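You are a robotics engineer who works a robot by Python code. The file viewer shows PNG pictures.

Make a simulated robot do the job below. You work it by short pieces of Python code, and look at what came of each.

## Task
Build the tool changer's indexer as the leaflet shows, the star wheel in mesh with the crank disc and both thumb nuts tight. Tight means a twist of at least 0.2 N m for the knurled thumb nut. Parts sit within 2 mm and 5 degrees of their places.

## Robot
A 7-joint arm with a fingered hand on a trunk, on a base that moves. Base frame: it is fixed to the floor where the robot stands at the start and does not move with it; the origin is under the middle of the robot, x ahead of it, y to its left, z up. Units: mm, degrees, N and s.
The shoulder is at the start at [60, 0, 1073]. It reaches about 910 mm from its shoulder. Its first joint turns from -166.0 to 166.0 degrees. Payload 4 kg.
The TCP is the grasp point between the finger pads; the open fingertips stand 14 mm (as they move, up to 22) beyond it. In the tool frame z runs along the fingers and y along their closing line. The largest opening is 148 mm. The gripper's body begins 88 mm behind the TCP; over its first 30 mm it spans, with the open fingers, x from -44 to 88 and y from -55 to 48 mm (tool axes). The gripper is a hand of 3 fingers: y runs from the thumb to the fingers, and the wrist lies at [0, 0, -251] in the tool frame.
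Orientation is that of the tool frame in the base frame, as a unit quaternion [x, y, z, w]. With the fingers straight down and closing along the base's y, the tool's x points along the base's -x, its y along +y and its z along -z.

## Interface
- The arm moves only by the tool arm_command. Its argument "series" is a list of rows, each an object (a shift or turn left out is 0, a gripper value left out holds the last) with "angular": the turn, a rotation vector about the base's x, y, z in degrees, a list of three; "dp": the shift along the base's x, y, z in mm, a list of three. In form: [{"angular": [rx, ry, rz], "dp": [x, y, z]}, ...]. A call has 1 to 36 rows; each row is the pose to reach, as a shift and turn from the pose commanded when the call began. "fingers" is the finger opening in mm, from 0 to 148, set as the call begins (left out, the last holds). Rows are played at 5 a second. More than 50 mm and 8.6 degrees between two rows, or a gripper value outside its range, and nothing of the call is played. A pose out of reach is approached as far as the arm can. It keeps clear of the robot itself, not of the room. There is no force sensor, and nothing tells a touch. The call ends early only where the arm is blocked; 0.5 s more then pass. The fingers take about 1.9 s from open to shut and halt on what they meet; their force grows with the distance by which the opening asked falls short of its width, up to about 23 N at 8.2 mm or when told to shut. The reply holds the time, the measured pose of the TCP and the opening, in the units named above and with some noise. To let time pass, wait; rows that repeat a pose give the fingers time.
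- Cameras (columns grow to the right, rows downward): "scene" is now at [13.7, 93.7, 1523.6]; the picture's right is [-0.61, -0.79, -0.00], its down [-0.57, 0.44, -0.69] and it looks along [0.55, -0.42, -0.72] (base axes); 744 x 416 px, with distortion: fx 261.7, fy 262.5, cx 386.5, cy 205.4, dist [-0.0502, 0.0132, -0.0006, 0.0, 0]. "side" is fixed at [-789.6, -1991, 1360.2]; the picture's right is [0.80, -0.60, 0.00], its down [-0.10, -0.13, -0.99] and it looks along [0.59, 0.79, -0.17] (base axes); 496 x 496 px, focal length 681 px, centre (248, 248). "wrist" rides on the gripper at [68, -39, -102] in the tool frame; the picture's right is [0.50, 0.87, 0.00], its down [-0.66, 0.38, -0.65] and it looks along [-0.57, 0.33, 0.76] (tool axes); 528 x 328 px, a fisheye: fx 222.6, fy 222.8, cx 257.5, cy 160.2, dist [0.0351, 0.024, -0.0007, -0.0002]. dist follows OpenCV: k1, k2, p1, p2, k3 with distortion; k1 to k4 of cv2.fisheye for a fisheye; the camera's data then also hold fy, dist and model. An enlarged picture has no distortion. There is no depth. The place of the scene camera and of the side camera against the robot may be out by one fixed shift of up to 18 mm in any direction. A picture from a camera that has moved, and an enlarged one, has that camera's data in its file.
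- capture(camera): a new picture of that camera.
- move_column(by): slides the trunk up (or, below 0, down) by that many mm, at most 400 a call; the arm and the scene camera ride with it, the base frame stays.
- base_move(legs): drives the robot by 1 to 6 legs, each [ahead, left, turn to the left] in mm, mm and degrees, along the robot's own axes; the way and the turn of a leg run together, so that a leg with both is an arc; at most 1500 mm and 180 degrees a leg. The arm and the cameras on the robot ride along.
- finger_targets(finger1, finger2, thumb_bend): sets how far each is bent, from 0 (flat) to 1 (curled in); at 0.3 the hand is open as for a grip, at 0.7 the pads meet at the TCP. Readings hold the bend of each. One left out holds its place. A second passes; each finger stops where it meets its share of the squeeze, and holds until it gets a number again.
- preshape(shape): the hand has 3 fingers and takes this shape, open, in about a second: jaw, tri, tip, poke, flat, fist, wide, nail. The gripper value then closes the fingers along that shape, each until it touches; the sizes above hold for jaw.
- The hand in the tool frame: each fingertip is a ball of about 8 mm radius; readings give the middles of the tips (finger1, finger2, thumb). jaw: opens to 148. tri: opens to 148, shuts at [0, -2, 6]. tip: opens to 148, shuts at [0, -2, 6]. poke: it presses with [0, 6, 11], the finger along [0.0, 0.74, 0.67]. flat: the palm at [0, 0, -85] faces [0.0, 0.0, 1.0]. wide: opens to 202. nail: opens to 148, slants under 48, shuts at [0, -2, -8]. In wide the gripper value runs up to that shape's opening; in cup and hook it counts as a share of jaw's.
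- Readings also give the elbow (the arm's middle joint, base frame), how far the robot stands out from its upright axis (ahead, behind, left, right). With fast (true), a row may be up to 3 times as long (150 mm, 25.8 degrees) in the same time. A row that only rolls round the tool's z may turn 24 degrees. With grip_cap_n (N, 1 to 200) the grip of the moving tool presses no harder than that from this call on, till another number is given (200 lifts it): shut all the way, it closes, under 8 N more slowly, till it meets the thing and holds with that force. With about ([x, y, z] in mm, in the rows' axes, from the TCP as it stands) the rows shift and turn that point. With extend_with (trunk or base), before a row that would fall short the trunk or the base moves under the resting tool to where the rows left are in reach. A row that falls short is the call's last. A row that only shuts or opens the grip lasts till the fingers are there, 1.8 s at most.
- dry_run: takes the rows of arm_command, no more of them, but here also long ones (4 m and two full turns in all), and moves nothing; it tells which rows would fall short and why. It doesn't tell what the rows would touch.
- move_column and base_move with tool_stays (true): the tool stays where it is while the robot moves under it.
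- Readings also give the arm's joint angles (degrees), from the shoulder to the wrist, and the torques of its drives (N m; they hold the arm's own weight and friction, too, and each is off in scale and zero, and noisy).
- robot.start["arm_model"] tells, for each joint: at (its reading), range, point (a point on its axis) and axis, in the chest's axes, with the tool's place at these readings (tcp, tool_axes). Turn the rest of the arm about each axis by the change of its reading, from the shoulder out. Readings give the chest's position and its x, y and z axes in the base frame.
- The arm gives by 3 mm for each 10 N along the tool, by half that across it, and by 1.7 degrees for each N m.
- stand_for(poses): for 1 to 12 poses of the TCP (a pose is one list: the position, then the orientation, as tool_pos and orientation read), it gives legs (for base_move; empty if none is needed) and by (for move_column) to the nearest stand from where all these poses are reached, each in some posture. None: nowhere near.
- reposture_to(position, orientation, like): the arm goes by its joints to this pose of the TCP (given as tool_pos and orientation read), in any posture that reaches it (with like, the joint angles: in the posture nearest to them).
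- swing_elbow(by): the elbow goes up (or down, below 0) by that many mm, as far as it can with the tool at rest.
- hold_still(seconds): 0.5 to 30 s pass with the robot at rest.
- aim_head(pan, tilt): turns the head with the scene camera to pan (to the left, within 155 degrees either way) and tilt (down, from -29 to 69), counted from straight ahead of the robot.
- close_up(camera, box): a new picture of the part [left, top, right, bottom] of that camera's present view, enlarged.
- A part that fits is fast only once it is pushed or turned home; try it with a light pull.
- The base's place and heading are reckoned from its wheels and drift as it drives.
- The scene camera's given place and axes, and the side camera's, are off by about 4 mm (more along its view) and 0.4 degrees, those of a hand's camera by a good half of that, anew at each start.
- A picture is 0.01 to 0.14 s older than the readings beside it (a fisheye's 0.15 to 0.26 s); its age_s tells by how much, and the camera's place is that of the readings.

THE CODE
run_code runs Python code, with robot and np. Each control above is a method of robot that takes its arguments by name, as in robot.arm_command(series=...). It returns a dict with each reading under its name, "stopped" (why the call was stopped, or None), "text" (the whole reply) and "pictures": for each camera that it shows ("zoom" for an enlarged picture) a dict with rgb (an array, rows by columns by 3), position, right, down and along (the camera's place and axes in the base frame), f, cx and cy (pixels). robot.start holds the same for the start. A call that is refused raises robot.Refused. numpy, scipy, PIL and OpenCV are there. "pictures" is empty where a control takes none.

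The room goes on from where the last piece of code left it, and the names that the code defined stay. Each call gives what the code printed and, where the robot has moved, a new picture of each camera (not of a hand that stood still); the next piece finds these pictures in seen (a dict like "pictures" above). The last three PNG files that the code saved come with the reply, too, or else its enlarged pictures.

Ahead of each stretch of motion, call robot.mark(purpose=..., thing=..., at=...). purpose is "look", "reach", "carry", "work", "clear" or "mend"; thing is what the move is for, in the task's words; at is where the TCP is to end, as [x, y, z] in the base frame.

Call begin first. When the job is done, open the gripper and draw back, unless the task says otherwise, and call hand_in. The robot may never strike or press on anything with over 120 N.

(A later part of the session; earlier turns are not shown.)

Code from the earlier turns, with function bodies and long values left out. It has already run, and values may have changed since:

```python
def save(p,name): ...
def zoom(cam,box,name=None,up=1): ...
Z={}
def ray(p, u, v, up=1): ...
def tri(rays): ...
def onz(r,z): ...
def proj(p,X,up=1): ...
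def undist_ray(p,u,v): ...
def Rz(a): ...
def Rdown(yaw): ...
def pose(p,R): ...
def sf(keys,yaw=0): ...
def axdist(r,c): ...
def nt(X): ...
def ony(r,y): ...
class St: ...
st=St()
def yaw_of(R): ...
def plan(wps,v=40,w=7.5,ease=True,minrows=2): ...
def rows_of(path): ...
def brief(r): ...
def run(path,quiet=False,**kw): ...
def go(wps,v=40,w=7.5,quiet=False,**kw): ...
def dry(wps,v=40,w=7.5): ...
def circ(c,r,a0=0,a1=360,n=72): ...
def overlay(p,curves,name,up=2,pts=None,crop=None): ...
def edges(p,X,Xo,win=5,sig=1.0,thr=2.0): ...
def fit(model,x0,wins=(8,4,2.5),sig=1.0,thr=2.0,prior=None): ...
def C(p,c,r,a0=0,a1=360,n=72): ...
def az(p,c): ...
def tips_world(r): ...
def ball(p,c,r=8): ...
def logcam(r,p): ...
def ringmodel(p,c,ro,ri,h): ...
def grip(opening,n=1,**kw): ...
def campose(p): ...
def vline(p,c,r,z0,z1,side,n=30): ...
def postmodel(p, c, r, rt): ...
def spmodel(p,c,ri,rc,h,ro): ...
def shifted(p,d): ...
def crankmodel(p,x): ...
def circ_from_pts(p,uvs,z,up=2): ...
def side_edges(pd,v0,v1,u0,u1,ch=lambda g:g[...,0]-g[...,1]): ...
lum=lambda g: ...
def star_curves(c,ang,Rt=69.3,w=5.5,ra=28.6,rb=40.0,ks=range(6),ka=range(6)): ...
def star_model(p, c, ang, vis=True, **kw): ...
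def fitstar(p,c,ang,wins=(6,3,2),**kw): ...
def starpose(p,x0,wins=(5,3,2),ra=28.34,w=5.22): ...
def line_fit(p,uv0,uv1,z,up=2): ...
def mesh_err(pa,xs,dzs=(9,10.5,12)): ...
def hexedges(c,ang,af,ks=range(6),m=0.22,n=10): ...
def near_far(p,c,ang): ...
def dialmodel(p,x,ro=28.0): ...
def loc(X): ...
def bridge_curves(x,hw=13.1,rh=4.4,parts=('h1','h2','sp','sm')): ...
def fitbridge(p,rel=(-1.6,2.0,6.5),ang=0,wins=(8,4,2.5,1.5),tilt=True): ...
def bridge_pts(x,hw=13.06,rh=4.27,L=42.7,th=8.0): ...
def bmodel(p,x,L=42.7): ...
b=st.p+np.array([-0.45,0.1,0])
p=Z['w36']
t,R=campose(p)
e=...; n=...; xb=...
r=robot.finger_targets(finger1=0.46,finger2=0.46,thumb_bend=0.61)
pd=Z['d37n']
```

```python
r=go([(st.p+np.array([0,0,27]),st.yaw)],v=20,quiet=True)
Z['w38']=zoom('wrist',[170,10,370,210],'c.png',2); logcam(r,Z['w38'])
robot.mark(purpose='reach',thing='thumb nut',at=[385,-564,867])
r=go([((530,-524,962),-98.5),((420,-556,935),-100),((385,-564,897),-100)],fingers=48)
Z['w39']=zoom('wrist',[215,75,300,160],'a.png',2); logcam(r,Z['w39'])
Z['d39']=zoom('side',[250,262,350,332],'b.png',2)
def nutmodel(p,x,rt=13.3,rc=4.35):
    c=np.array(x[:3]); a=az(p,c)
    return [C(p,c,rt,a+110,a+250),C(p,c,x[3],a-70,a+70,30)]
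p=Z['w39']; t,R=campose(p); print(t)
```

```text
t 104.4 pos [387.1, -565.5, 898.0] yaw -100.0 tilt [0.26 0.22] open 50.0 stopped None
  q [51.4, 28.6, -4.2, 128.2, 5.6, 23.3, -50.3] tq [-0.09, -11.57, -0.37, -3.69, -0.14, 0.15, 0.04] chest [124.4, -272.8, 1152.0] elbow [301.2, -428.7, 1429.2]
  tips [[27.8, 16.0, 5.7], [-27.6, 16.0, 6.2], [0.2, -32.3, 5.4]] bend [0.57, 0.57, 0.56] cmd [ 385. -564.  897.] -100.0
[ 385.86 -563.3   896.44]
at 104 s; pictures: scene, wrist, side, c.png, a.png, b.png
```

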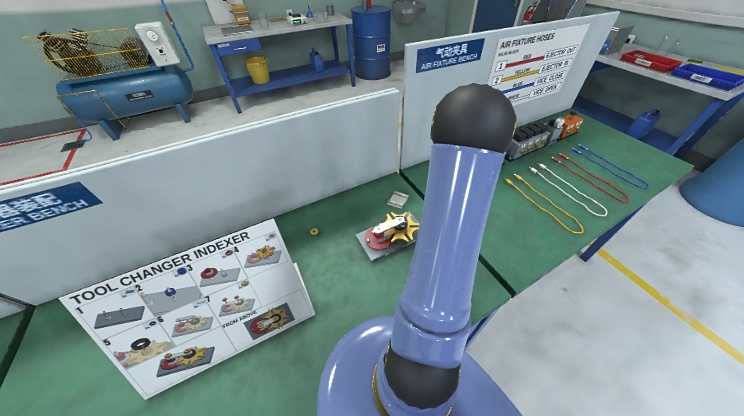

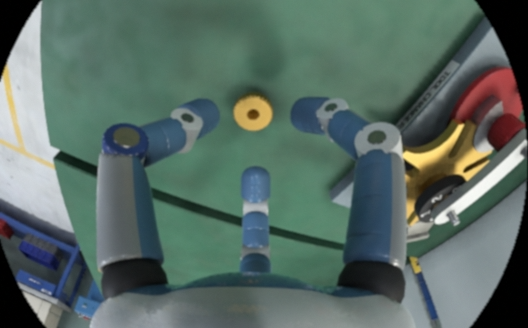

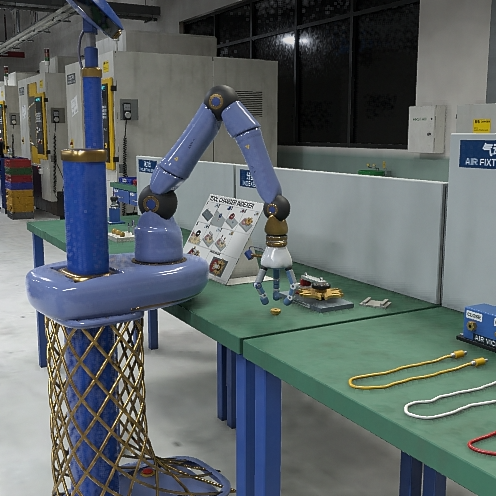

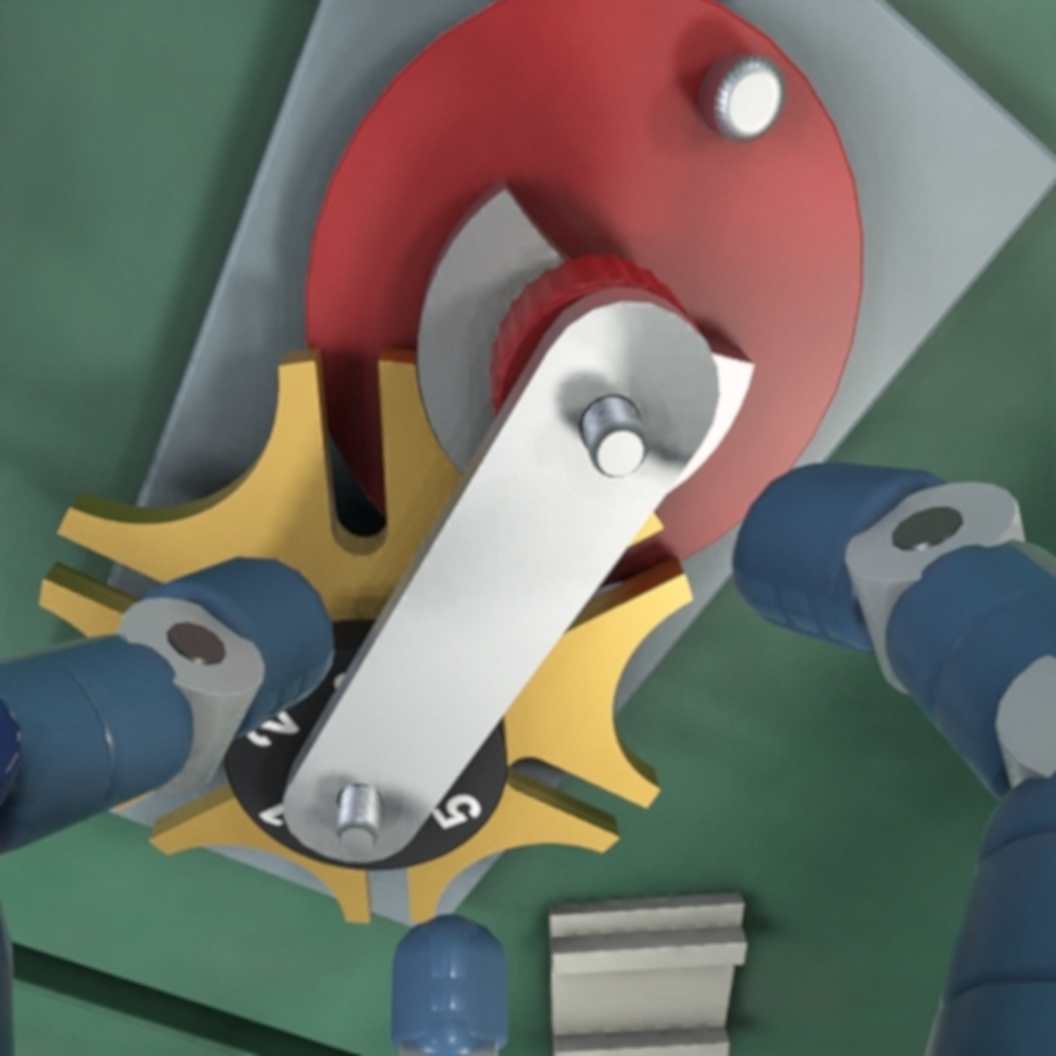

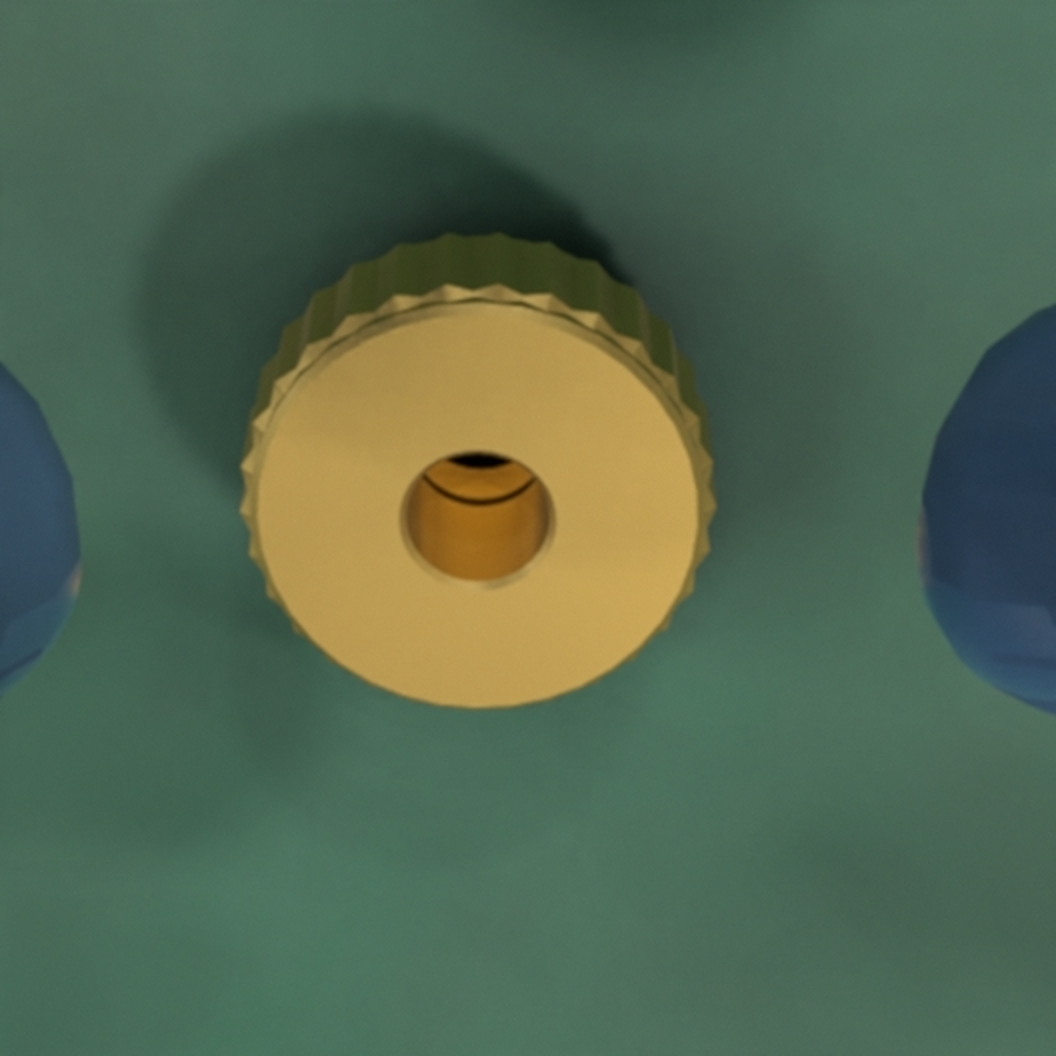

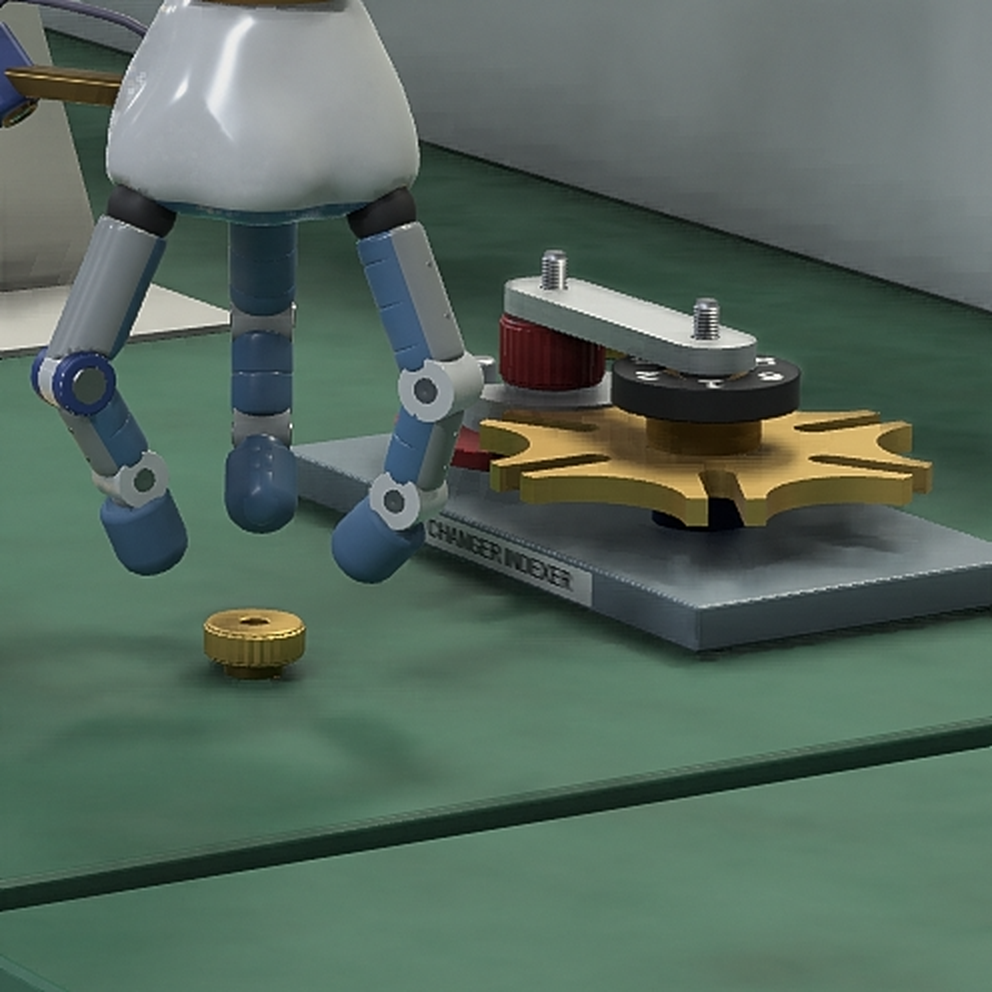

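```python
def nut_top(p,pts_outer,pts_hole,z):
    c,r0=circ_from_pts(p,pts_outer,z); c2,r2=circ_from_pts(p,pts_hole,z); return c,r0,c2,r2
for z in (860,861.5,863):
    c,r0,c2,r2=nut_top(p,[(257,510),(478,306),(699,510),(478,707),(320,365),(640,365),(330,660),(630,655)],[(400,519),(478,451),(557,519),(478,588)],z); print(z,c,r0,c2,r2,'rel tool',R.T@(c-t))
```

```text
860 [ 383.07 -563.21  860.  ] 13.293606659263439 [ 383.14 -563.37  860.  ] 4.6163390044106745 rel tool [-0.44 -2.86 36.43]
861.5 [ 382.81 -562.42  861.5 ] 13.149528552393836 [ 382.88 -562.58  861.5 ] 4.5663064285348876 rel tool [ 0.3  -3.25 34.93]
863 [ 382.55 -561.62  863.  ] 13.005450445532919 [ 382.62 -561.78  863.  ] 4.516273852593118 rel tool [ 1.04 -3.64 33.43]
at 104 s; pictures: none, as the robot has not moved
```

```python
r=go([(st.p+np.array([-2.3,0.4,-29.2]),st.yaw)],v=11,quiet=True)
r=grip(0,n=2,grip_cap_n=9)
Z['w40']=zoom('wrist',[215,100,300,185],'a.png',2); logcam(r,Z['w40'])
Z['d40']=zoom('side',[246,280,306,340],'b.png',2)
```

```text
t 107.9 pos [384.7, -562.9, 868.1] yaw -100.1 tilt [0.18 0.15] open 24.3 stopped None
  q [52.5, 33.4, -3.2, 128.3, 6.1, 18.4, -51.0] tq [0.19, -11.91, -0.05, -3.52, -0.01, 0.09, 0.0] chest [124.4, -272.7, 1152.0] elbow [315.3, -446.0, 1411.6]
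  tips [[16.8, 9.5, 4.3], [-16.0, 8.9, 5.4], [0.4, -18.1, 5.0]] bend [0.64, 0.65, 0.63] cmd [ 382.7 -563.6  867.8] -100.0
at 108 s; pictures: scene, wrist, side, a.png, b.png
```

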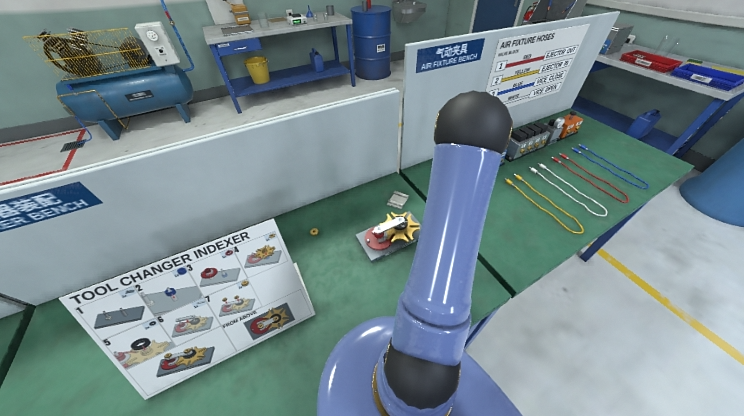

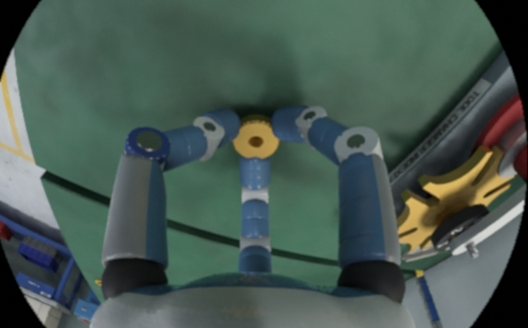

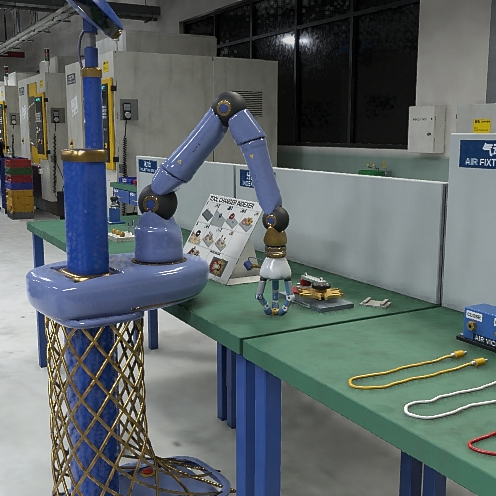

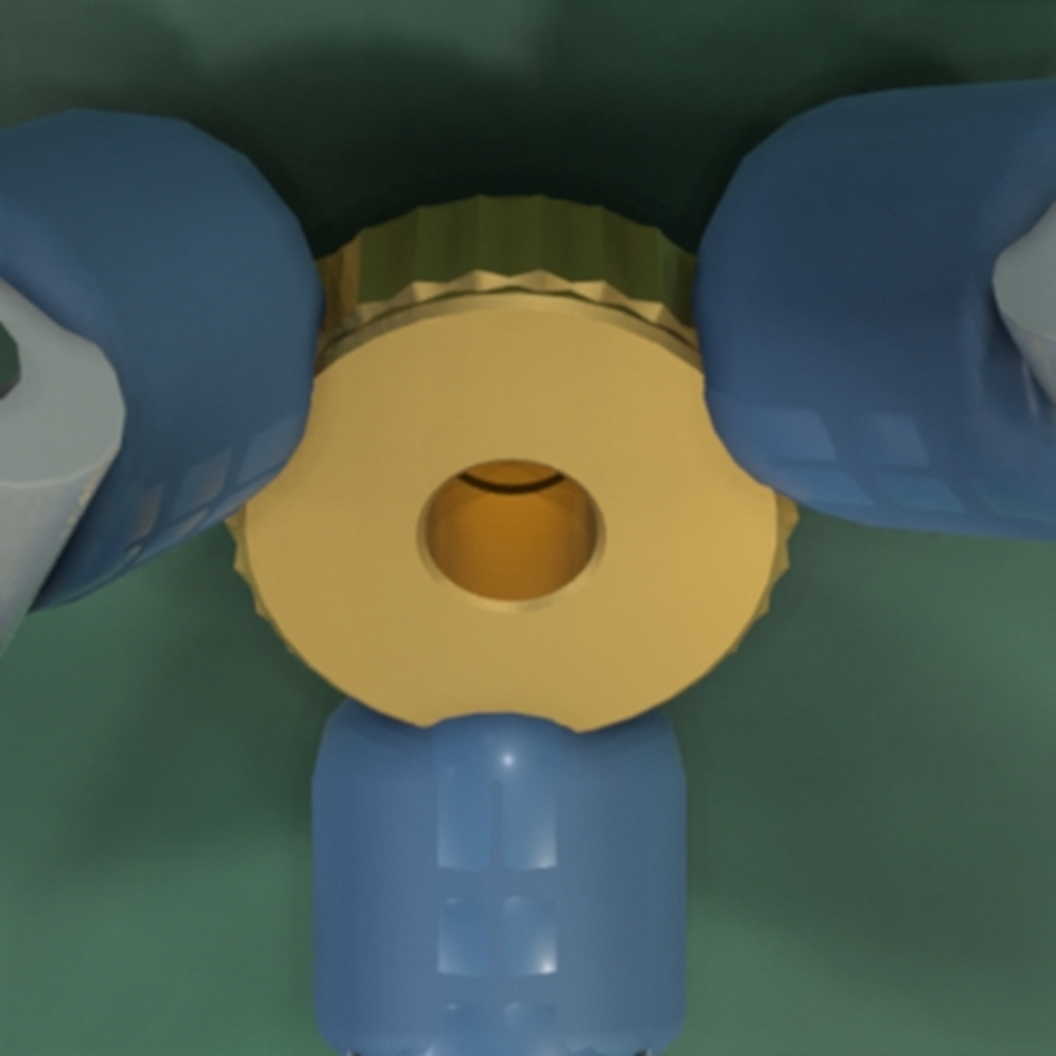

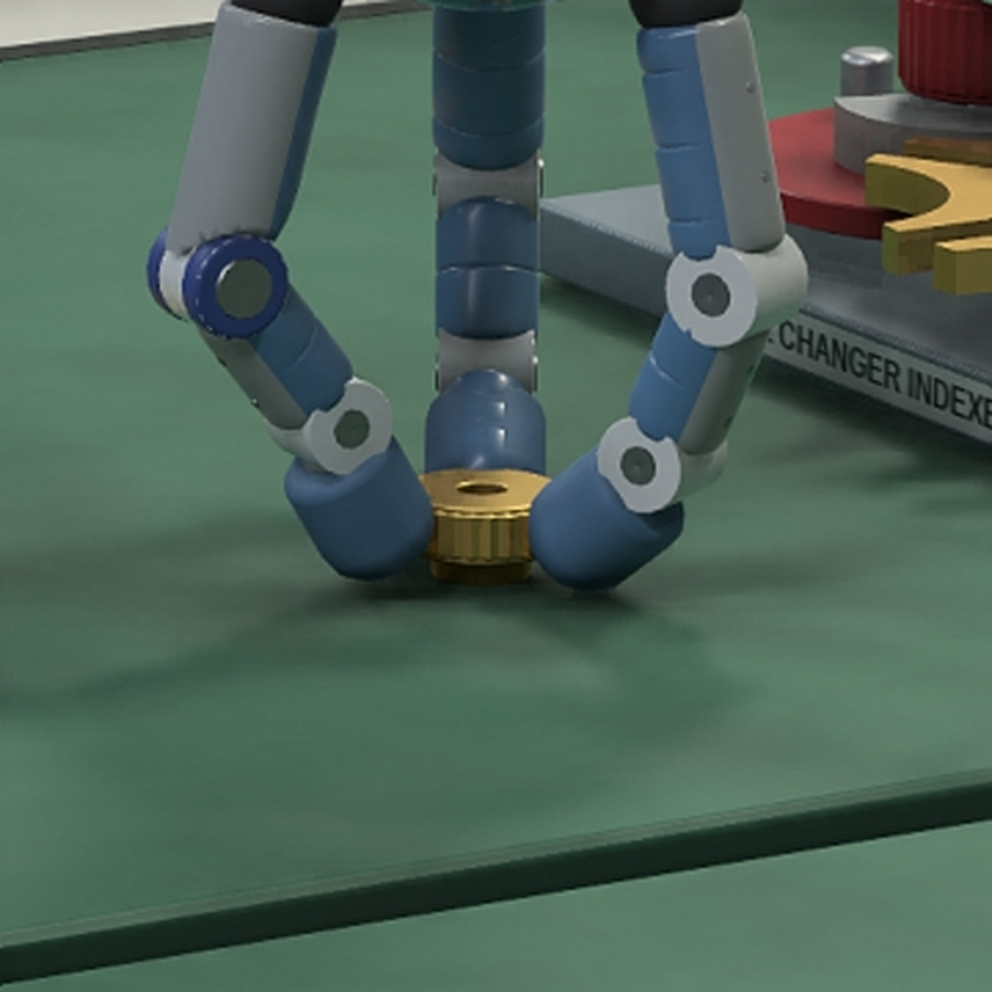

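```python
robot.mark(purpose='carry',thing='thumb nut',at=[562,-557,946])
r=go([((383.5,-563.5,895),-100),((420,-562,945),-100),((520,-558,968),-100),((562.3,-556.8,955),-100)],v=32)
Z['w41']=zoom('wrist',[215,90,300,175],'a.png',2); logcam(r,Z['w41'])
Z['w41b']=zoom('wrist',[140,0,380,240],'c.png',2)
Z['d41']=zoom('side',[300,258,342,300],'b.png',2)
p=Z['w41b']; t,R=campose(p)
xs,e,n,m=starpose(p,[563,-557,885.5,112.6,0,0],wins=(8,5,3,2)); print('star',xs,e,n,t)
xs2,e,n=fit(lambda x:star_model(p,x[:3],x[3],w=5.22,ra=28.34),xs[:4],wins=(2,1.5),thr=4); print('star level',xs2,e,n)
```

```text
t 110.4 pos [564.3, -556.3, 955.3] yaw -100.0 tilt [0.18 0.15] open 24.3 stopped None
  q [33.5, 34.4, -4.1, 101.0, 3.4, 44.7, -29.3] tq [0.57, -14.52, 0.03, -5.55, 0.03, 0.02, 0.0] chest [124.4, -272.7, 1152.0] elbow [366.8, -398.7, 1408.3]
  tips [[16.8, 9.5, 4.3], [-14.9, 8.5, 4.5], [0.4, -18.1, 5.0]] bend [0.64, 0.65, 0.63] cmd [ 562.3 -556.8  955. ] -100.0
star [ 561.41 -556.71  886.84  112.52   -0.23   -0.1 ] 0.04404475645201652 147 [ 562.41 -555.87  955.43]
star level [ 561.41 -556.67  886.83  112.52] 0.030030360797980517 134
at 110 s; pictures: scene, wrist, side, a.png, c.png, b.png
```

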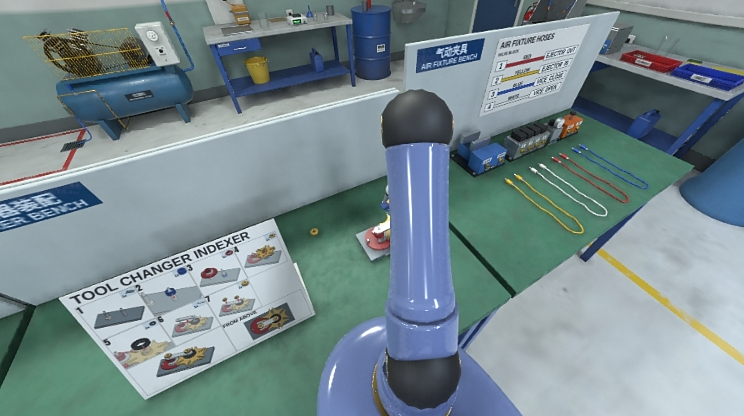

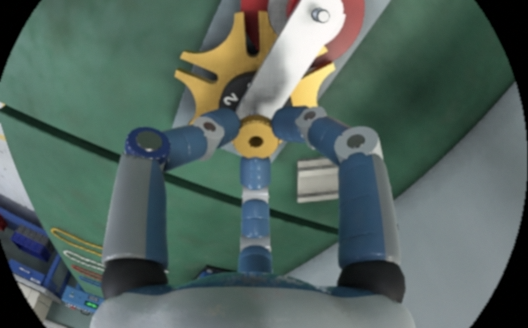

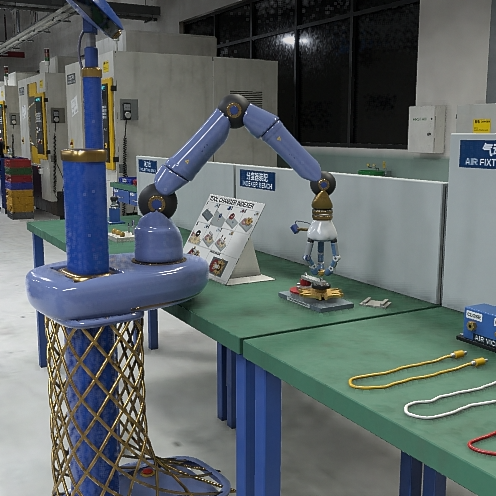

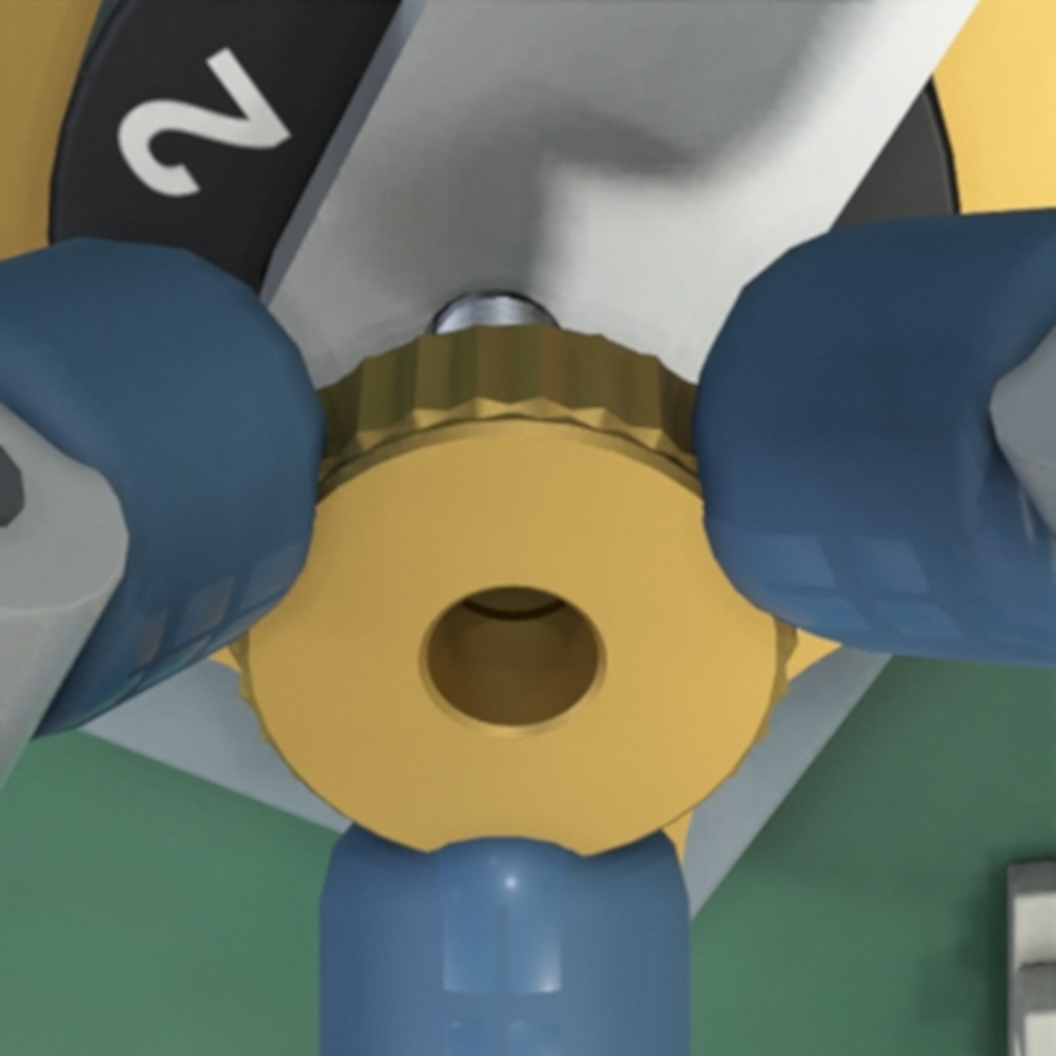

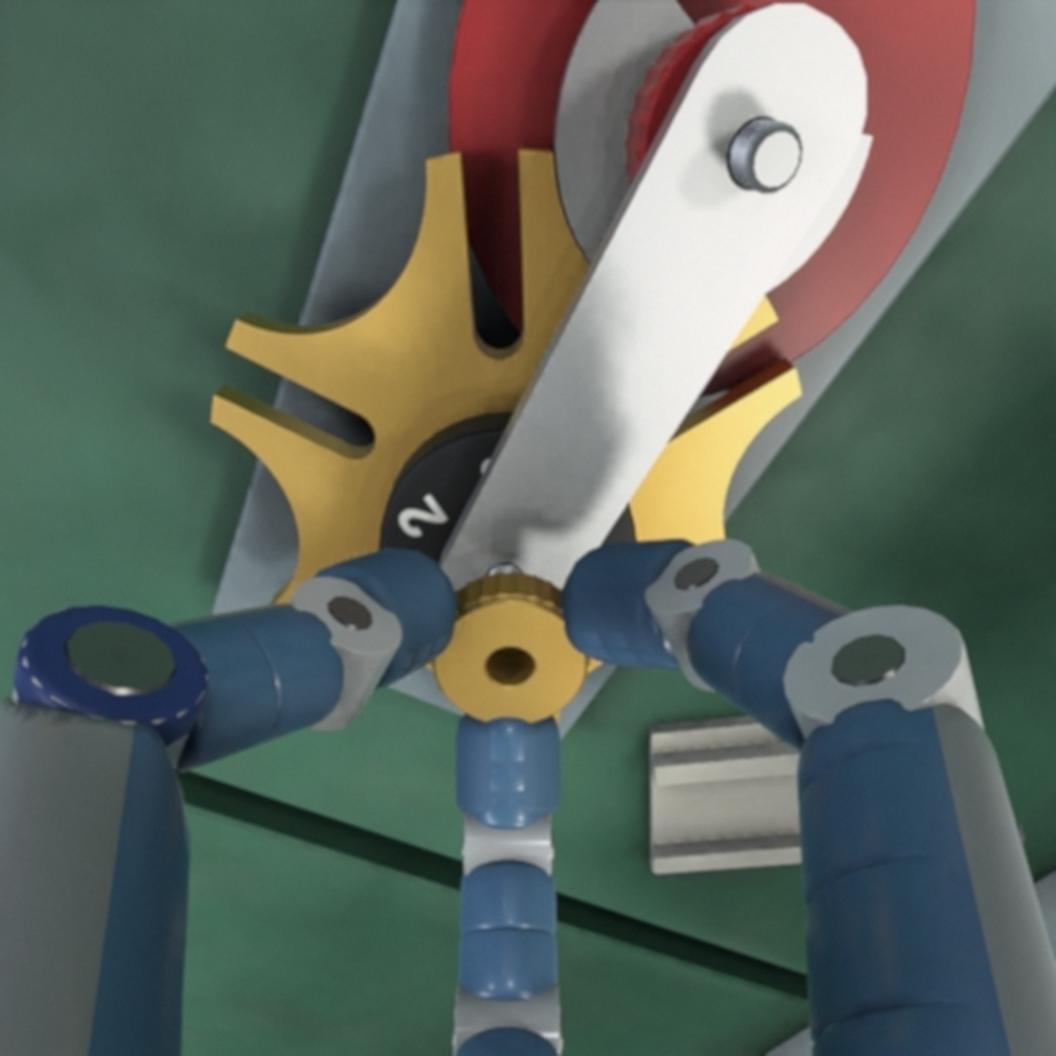

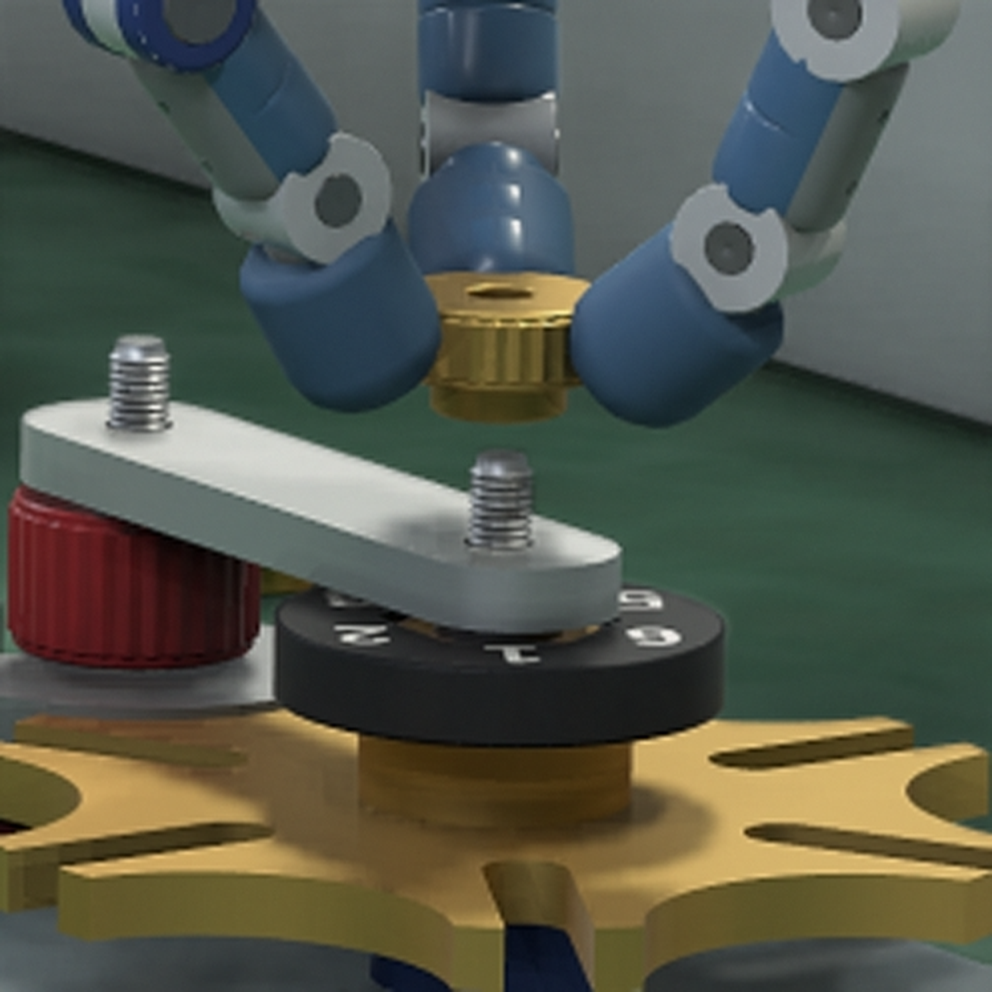

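```python
p=Z['w41']
cn,rn=circ_from_pts(p,[(419,659),(513,586),(607,659),(513,736)],t[2]-5.6); print('nut',cn,rn,'rel',R.T@(cn-t))
cs_,rs=circ_from_pts(p,[(429,331),(450,303),(495,289),(540,303),(560,328)],xs2[2]+32); print('stud base',cs_,rs)
cam=np.array(p['position']); lat=np.array(p['right']); lat[2]=0; lat/=np.linalg.norm(lat)
dl=(cs_-cn)@lat; dl2=(xs2[:3]-cn)@lat; print('lateral',dl,dl2,lat)
def solve2(lat,dl,ds,sr=(0.73,-0.683)): return np.linalg.solve(np.array([lat[:2],sr]),[dl,ds])
print(solve2(lat,(dl+dl2)/2,0.65), xs2[:2]-cn[:2])
```

```text
nut [ 562.17 -556.65  949.83] 4.671989685585049 rel [-0.83 -0.11  5.6 ]
stud base [ 561.15 -557.08  918.83] 4.111381605493079
lateral -1.1060753222346542 -0.715983029577693 [0.94 0.34 0.  ]
[-0.45 -1.43] [-0.76 -0.02]
at 110 s; pictures: none, as the robot has not moved
```

```python
b=st.p+np.array([-0.45,-1.4,0])
r=run([np.r_[b+np.array([0,0,-d]),st.yaw] for d in (1.5,4,6,7.2,8)])
Z['w42']=zoom('wrist',[215,90,300,175],'a.png',2); logcam(r,Z['w42'])
Z['d42']=zoom('side',[300,258,342,300],'b.png',2)
```

```text
t 111.7 pos [563.4, -558.8, 947.3] yaw -100.1 tilt [0.18 0.15] open 24.0 stopped None
  q [33.8, 35.3, -4.0, 101.1, 3.5, 43.7, -29.7] tq [0.75, -14.24, -0.51, -5.54, -0.13, -0.08, -0.02] chest [124.6, -272.7, 1152.0] elbow [371.4, -402.2, 1403.8]
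  tips [[16.8, 9.5, 4.3], [-15.8, 8.8, 5.3], [-0.1, -18.5, 5.1]] bend [0.64, 0.65, 0.63] cmd [ 561.85 -558.2   947.  ] -100.0
at 112 s; pictures: scene, wrist, side, a.png, b.png
```

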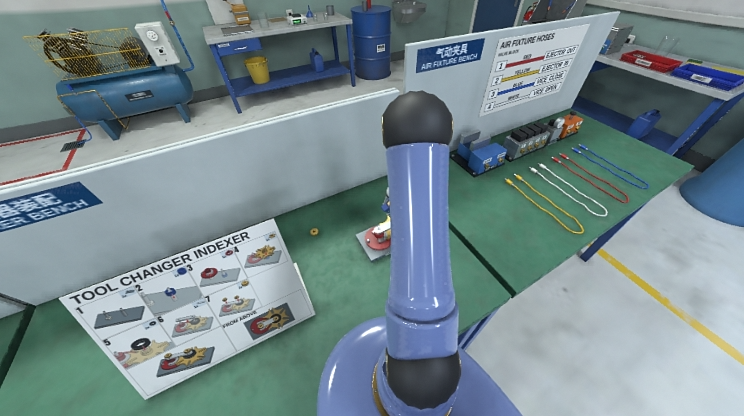

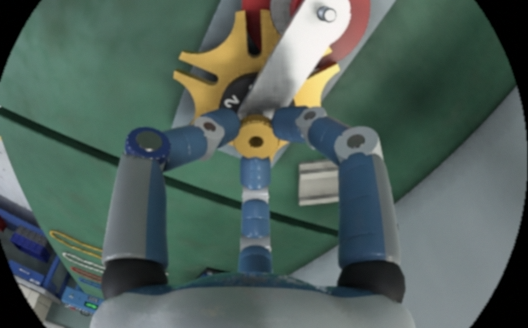

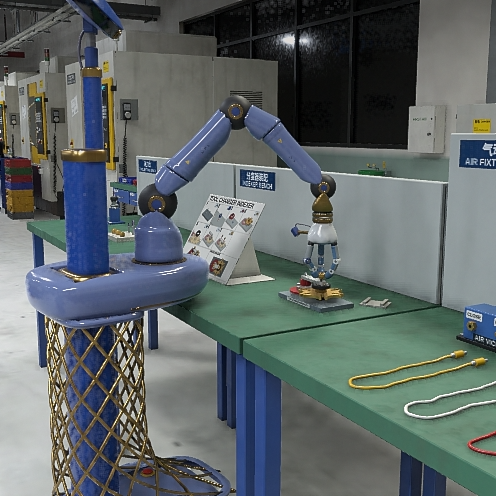

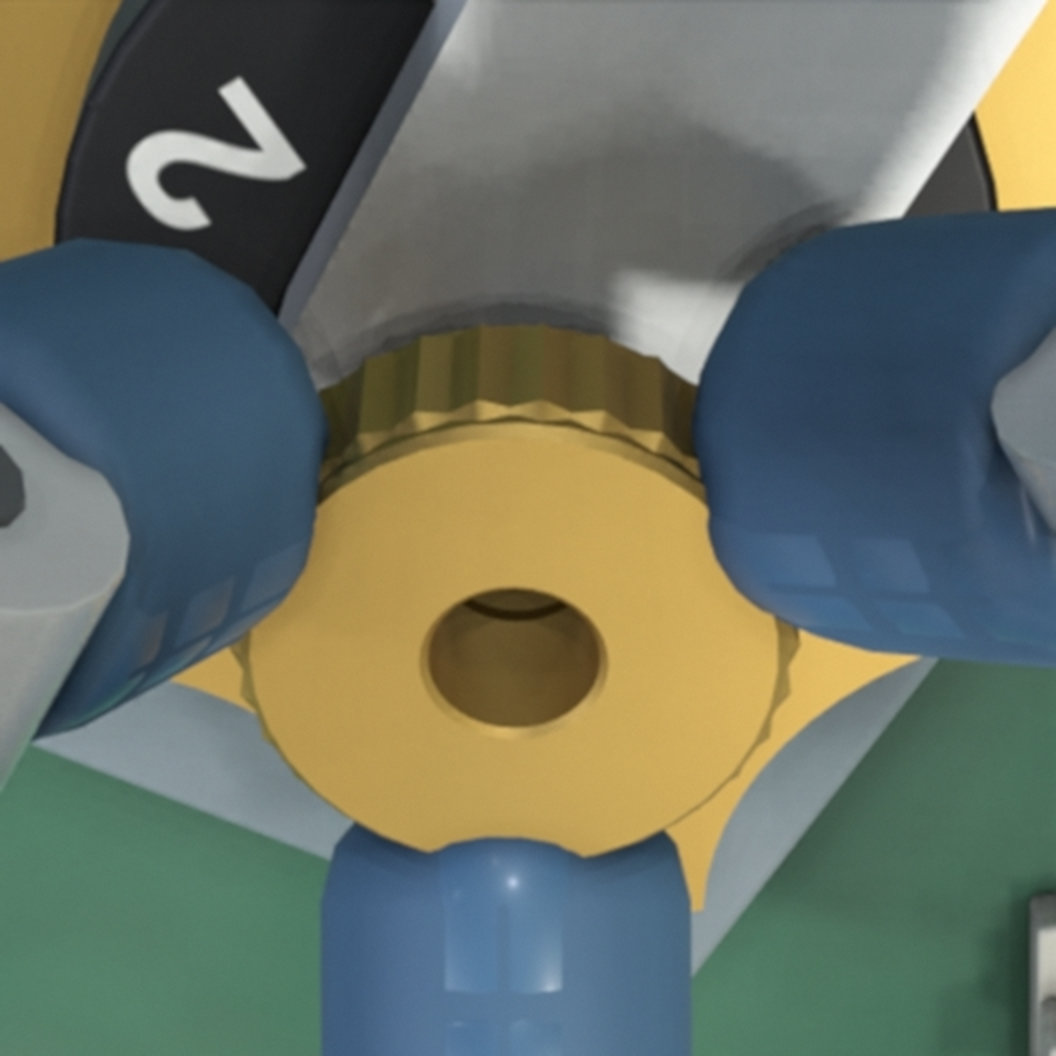

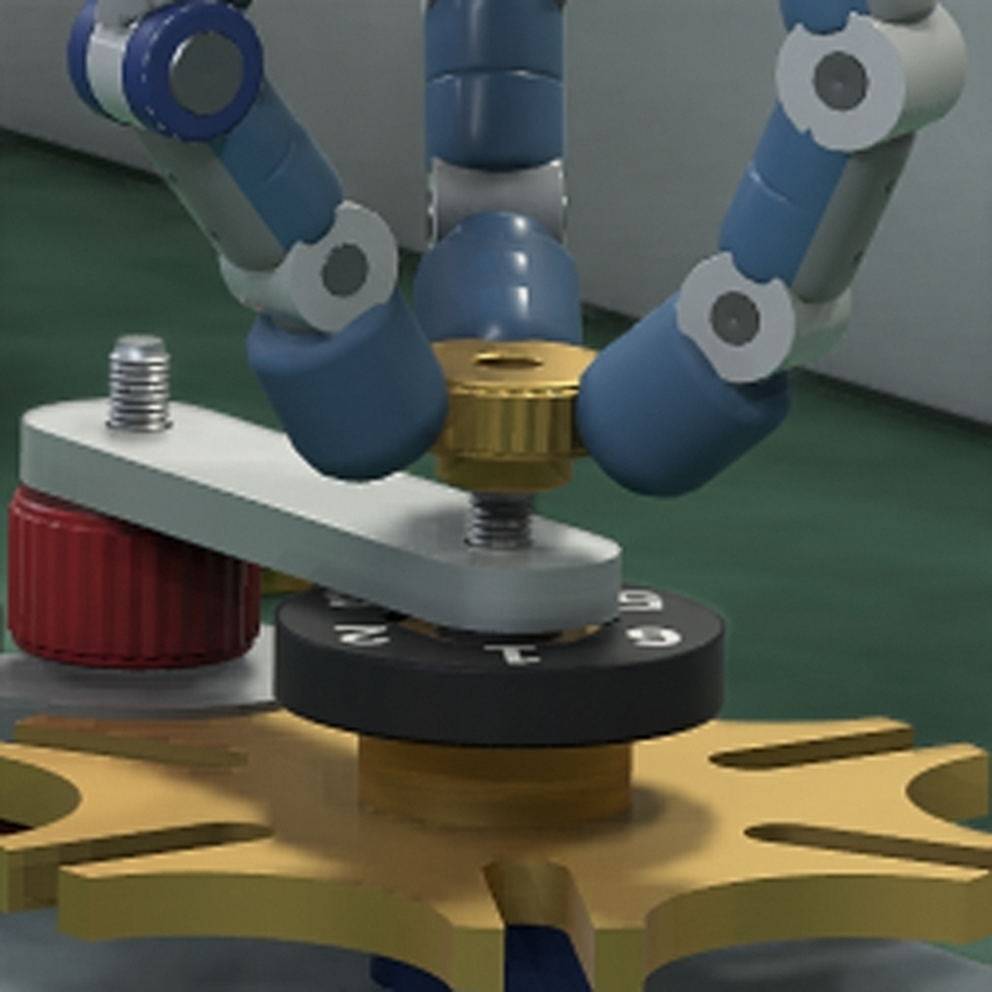

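```python
robot.mark(purpose='work',thing='thumb nut',at=[562,-558,938])
r=run([np.r_[st.p+np.array([0,0,-d]),st.yaw] for d in (0.8,1.5)])
Z['w43']=zoom('wrist',[215,90,300,175],'a.png',2); logcam(r,Z['w43'])
Z['d43']=zoom('side',[300,258,342,300],'b.png',2)
```

```text
t 112.1 pos [564.3, -558.0, 946.2] yaw -100.1 tilt [0.18 0.15] open 23.9 stopped None
  q [33.8, 35.5, -4.0, 101.1, 3.5, 43.5, -29.7] tq [0.44, -14.15, -0.43, -5.48, -0.19, -0.06, 0.03] chest [124.5, -272.6, 1152.0] elbow [368.6, -400.8, 1408.1]
  tips [[16.8, 9.5, 4.3], [-15.8, 8.8, 5.3], [-0.1, -18.5, 5.1]] bend [0.64, 0.65, 0.63] cmd [ 561.85 -558.2   945.5 ] -100.0
at 112 s; pictures: scene, wrist, side, a.png, b.png
```

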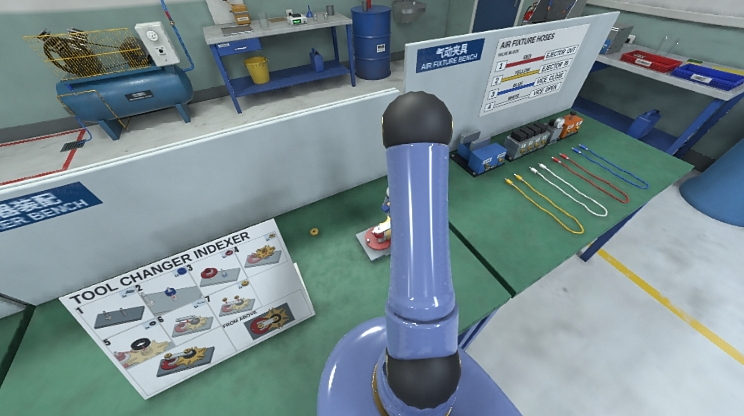

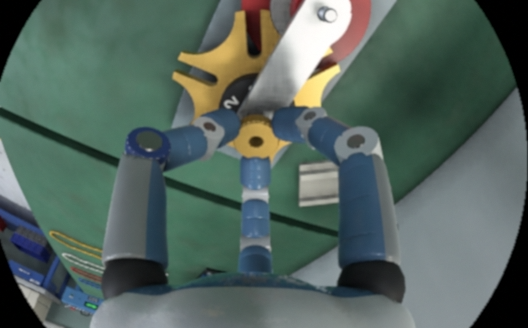

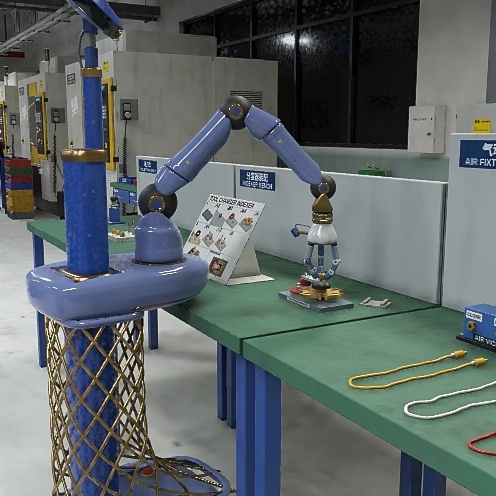

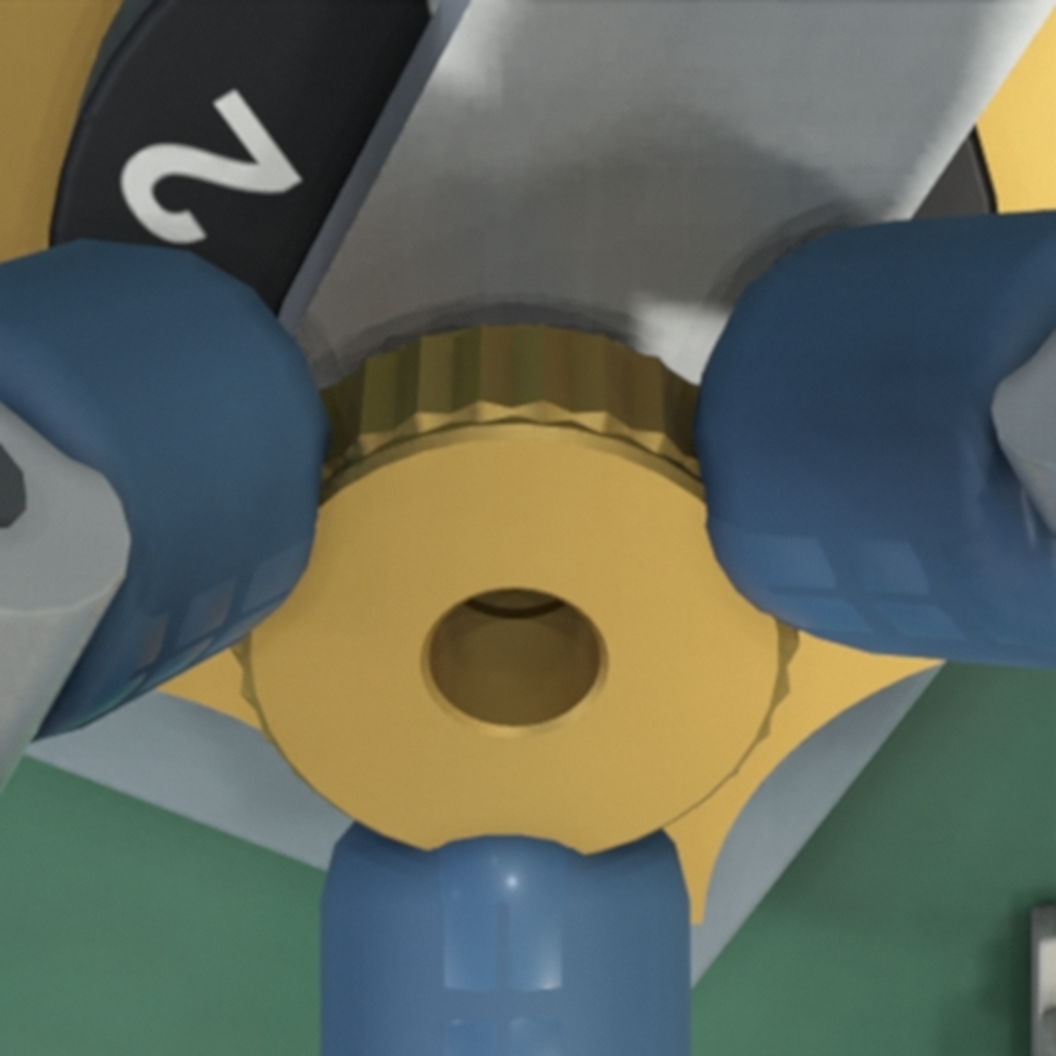

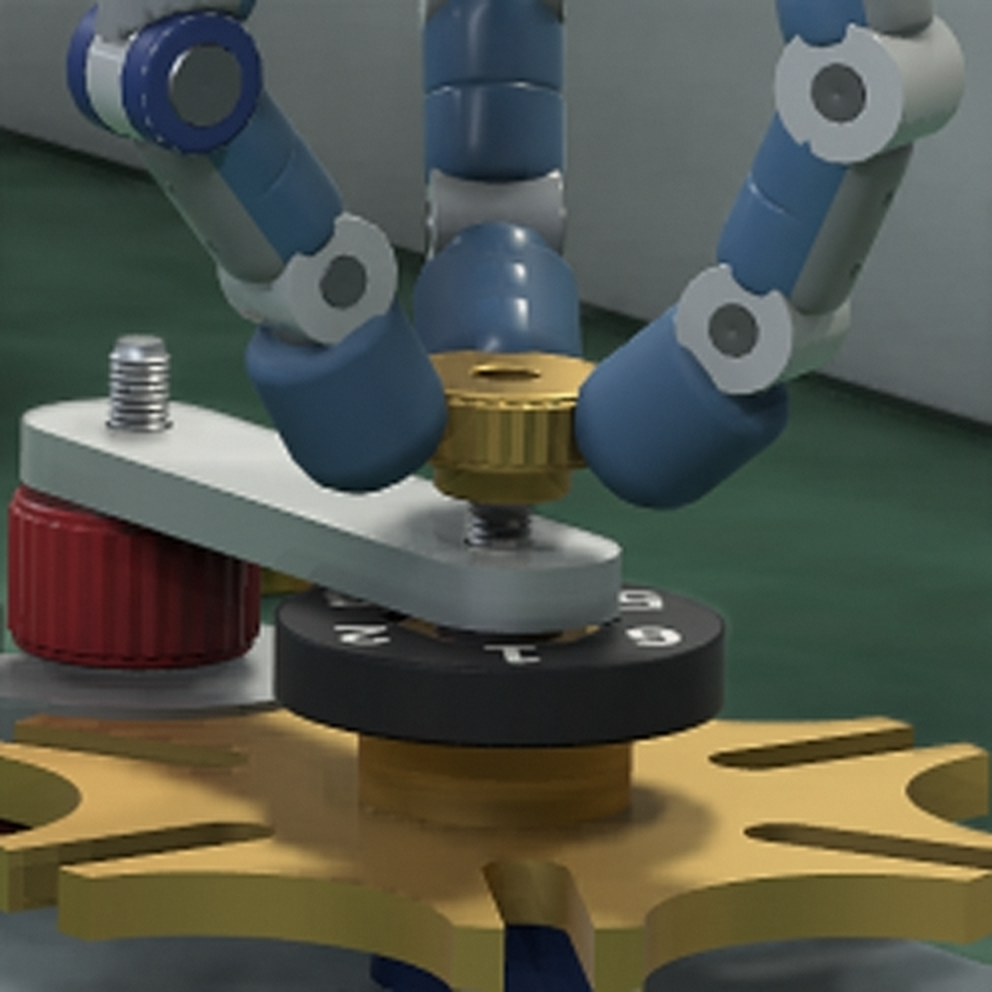

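```python
def roll(dyaw,dz=0.0,dxy=(0,0),step=22.0,ease=True,quiet=False,**kw):
    n=int(np.ceil(abs(dyaw)/step))+ (1 if ease and abs(dyaw)>40 else 0)
    w=np.ones(n)
    if ease and n>=4: w[0]=0.5; w[-1]=0.5
    u=np.cumsum(w)/w.sum()
    path=[np.r_[st.p+np.array([dxy[0]*s,dxy[1]*s,dz*s]),st.yaw+dyaw*s] for s in u]
    return run(path,quiet=quiet,**kw)
try:
    r=roll(-180,-3.0,step=16)
except robot.Refused as e:
    print('refused',e); r=roll(-180,-3.0,step=16,fast=True)
Z['w44']=zoom('wrist',[215,90,300,175],'a.png',2); logcam(r,Z['w44'])
Z['d44']=zoom('side',[300,258,342,300],'b.png',2)
```

```text
t 115.2 pos [564.1, -557.1, 943.0] yaw 79.6 tilt [-0.1  -0.23] open 24.8 stopped None
  q [3.3, 45.2, -46.0, 101.0, 40.2, 51.7, 123.2] tq [1.77, -13.17, -5.59, -5.07, -0.45, -1.21, -0.01] chest [124.3, -272.1, 1152.0] elbow [440.0, -313.1, 1372.8]
  tips [[15.8, 10.0, 5.3], [-15.2, 9.1, 6.2], [0.8, -18.6, 5.2]] bend [0.64, 0.65, 0.63] cmd [ 561.85 -558.2   942.5 ] -280.0
at 115 s; pictures: scene, wrist, side, a.png, b.png
```

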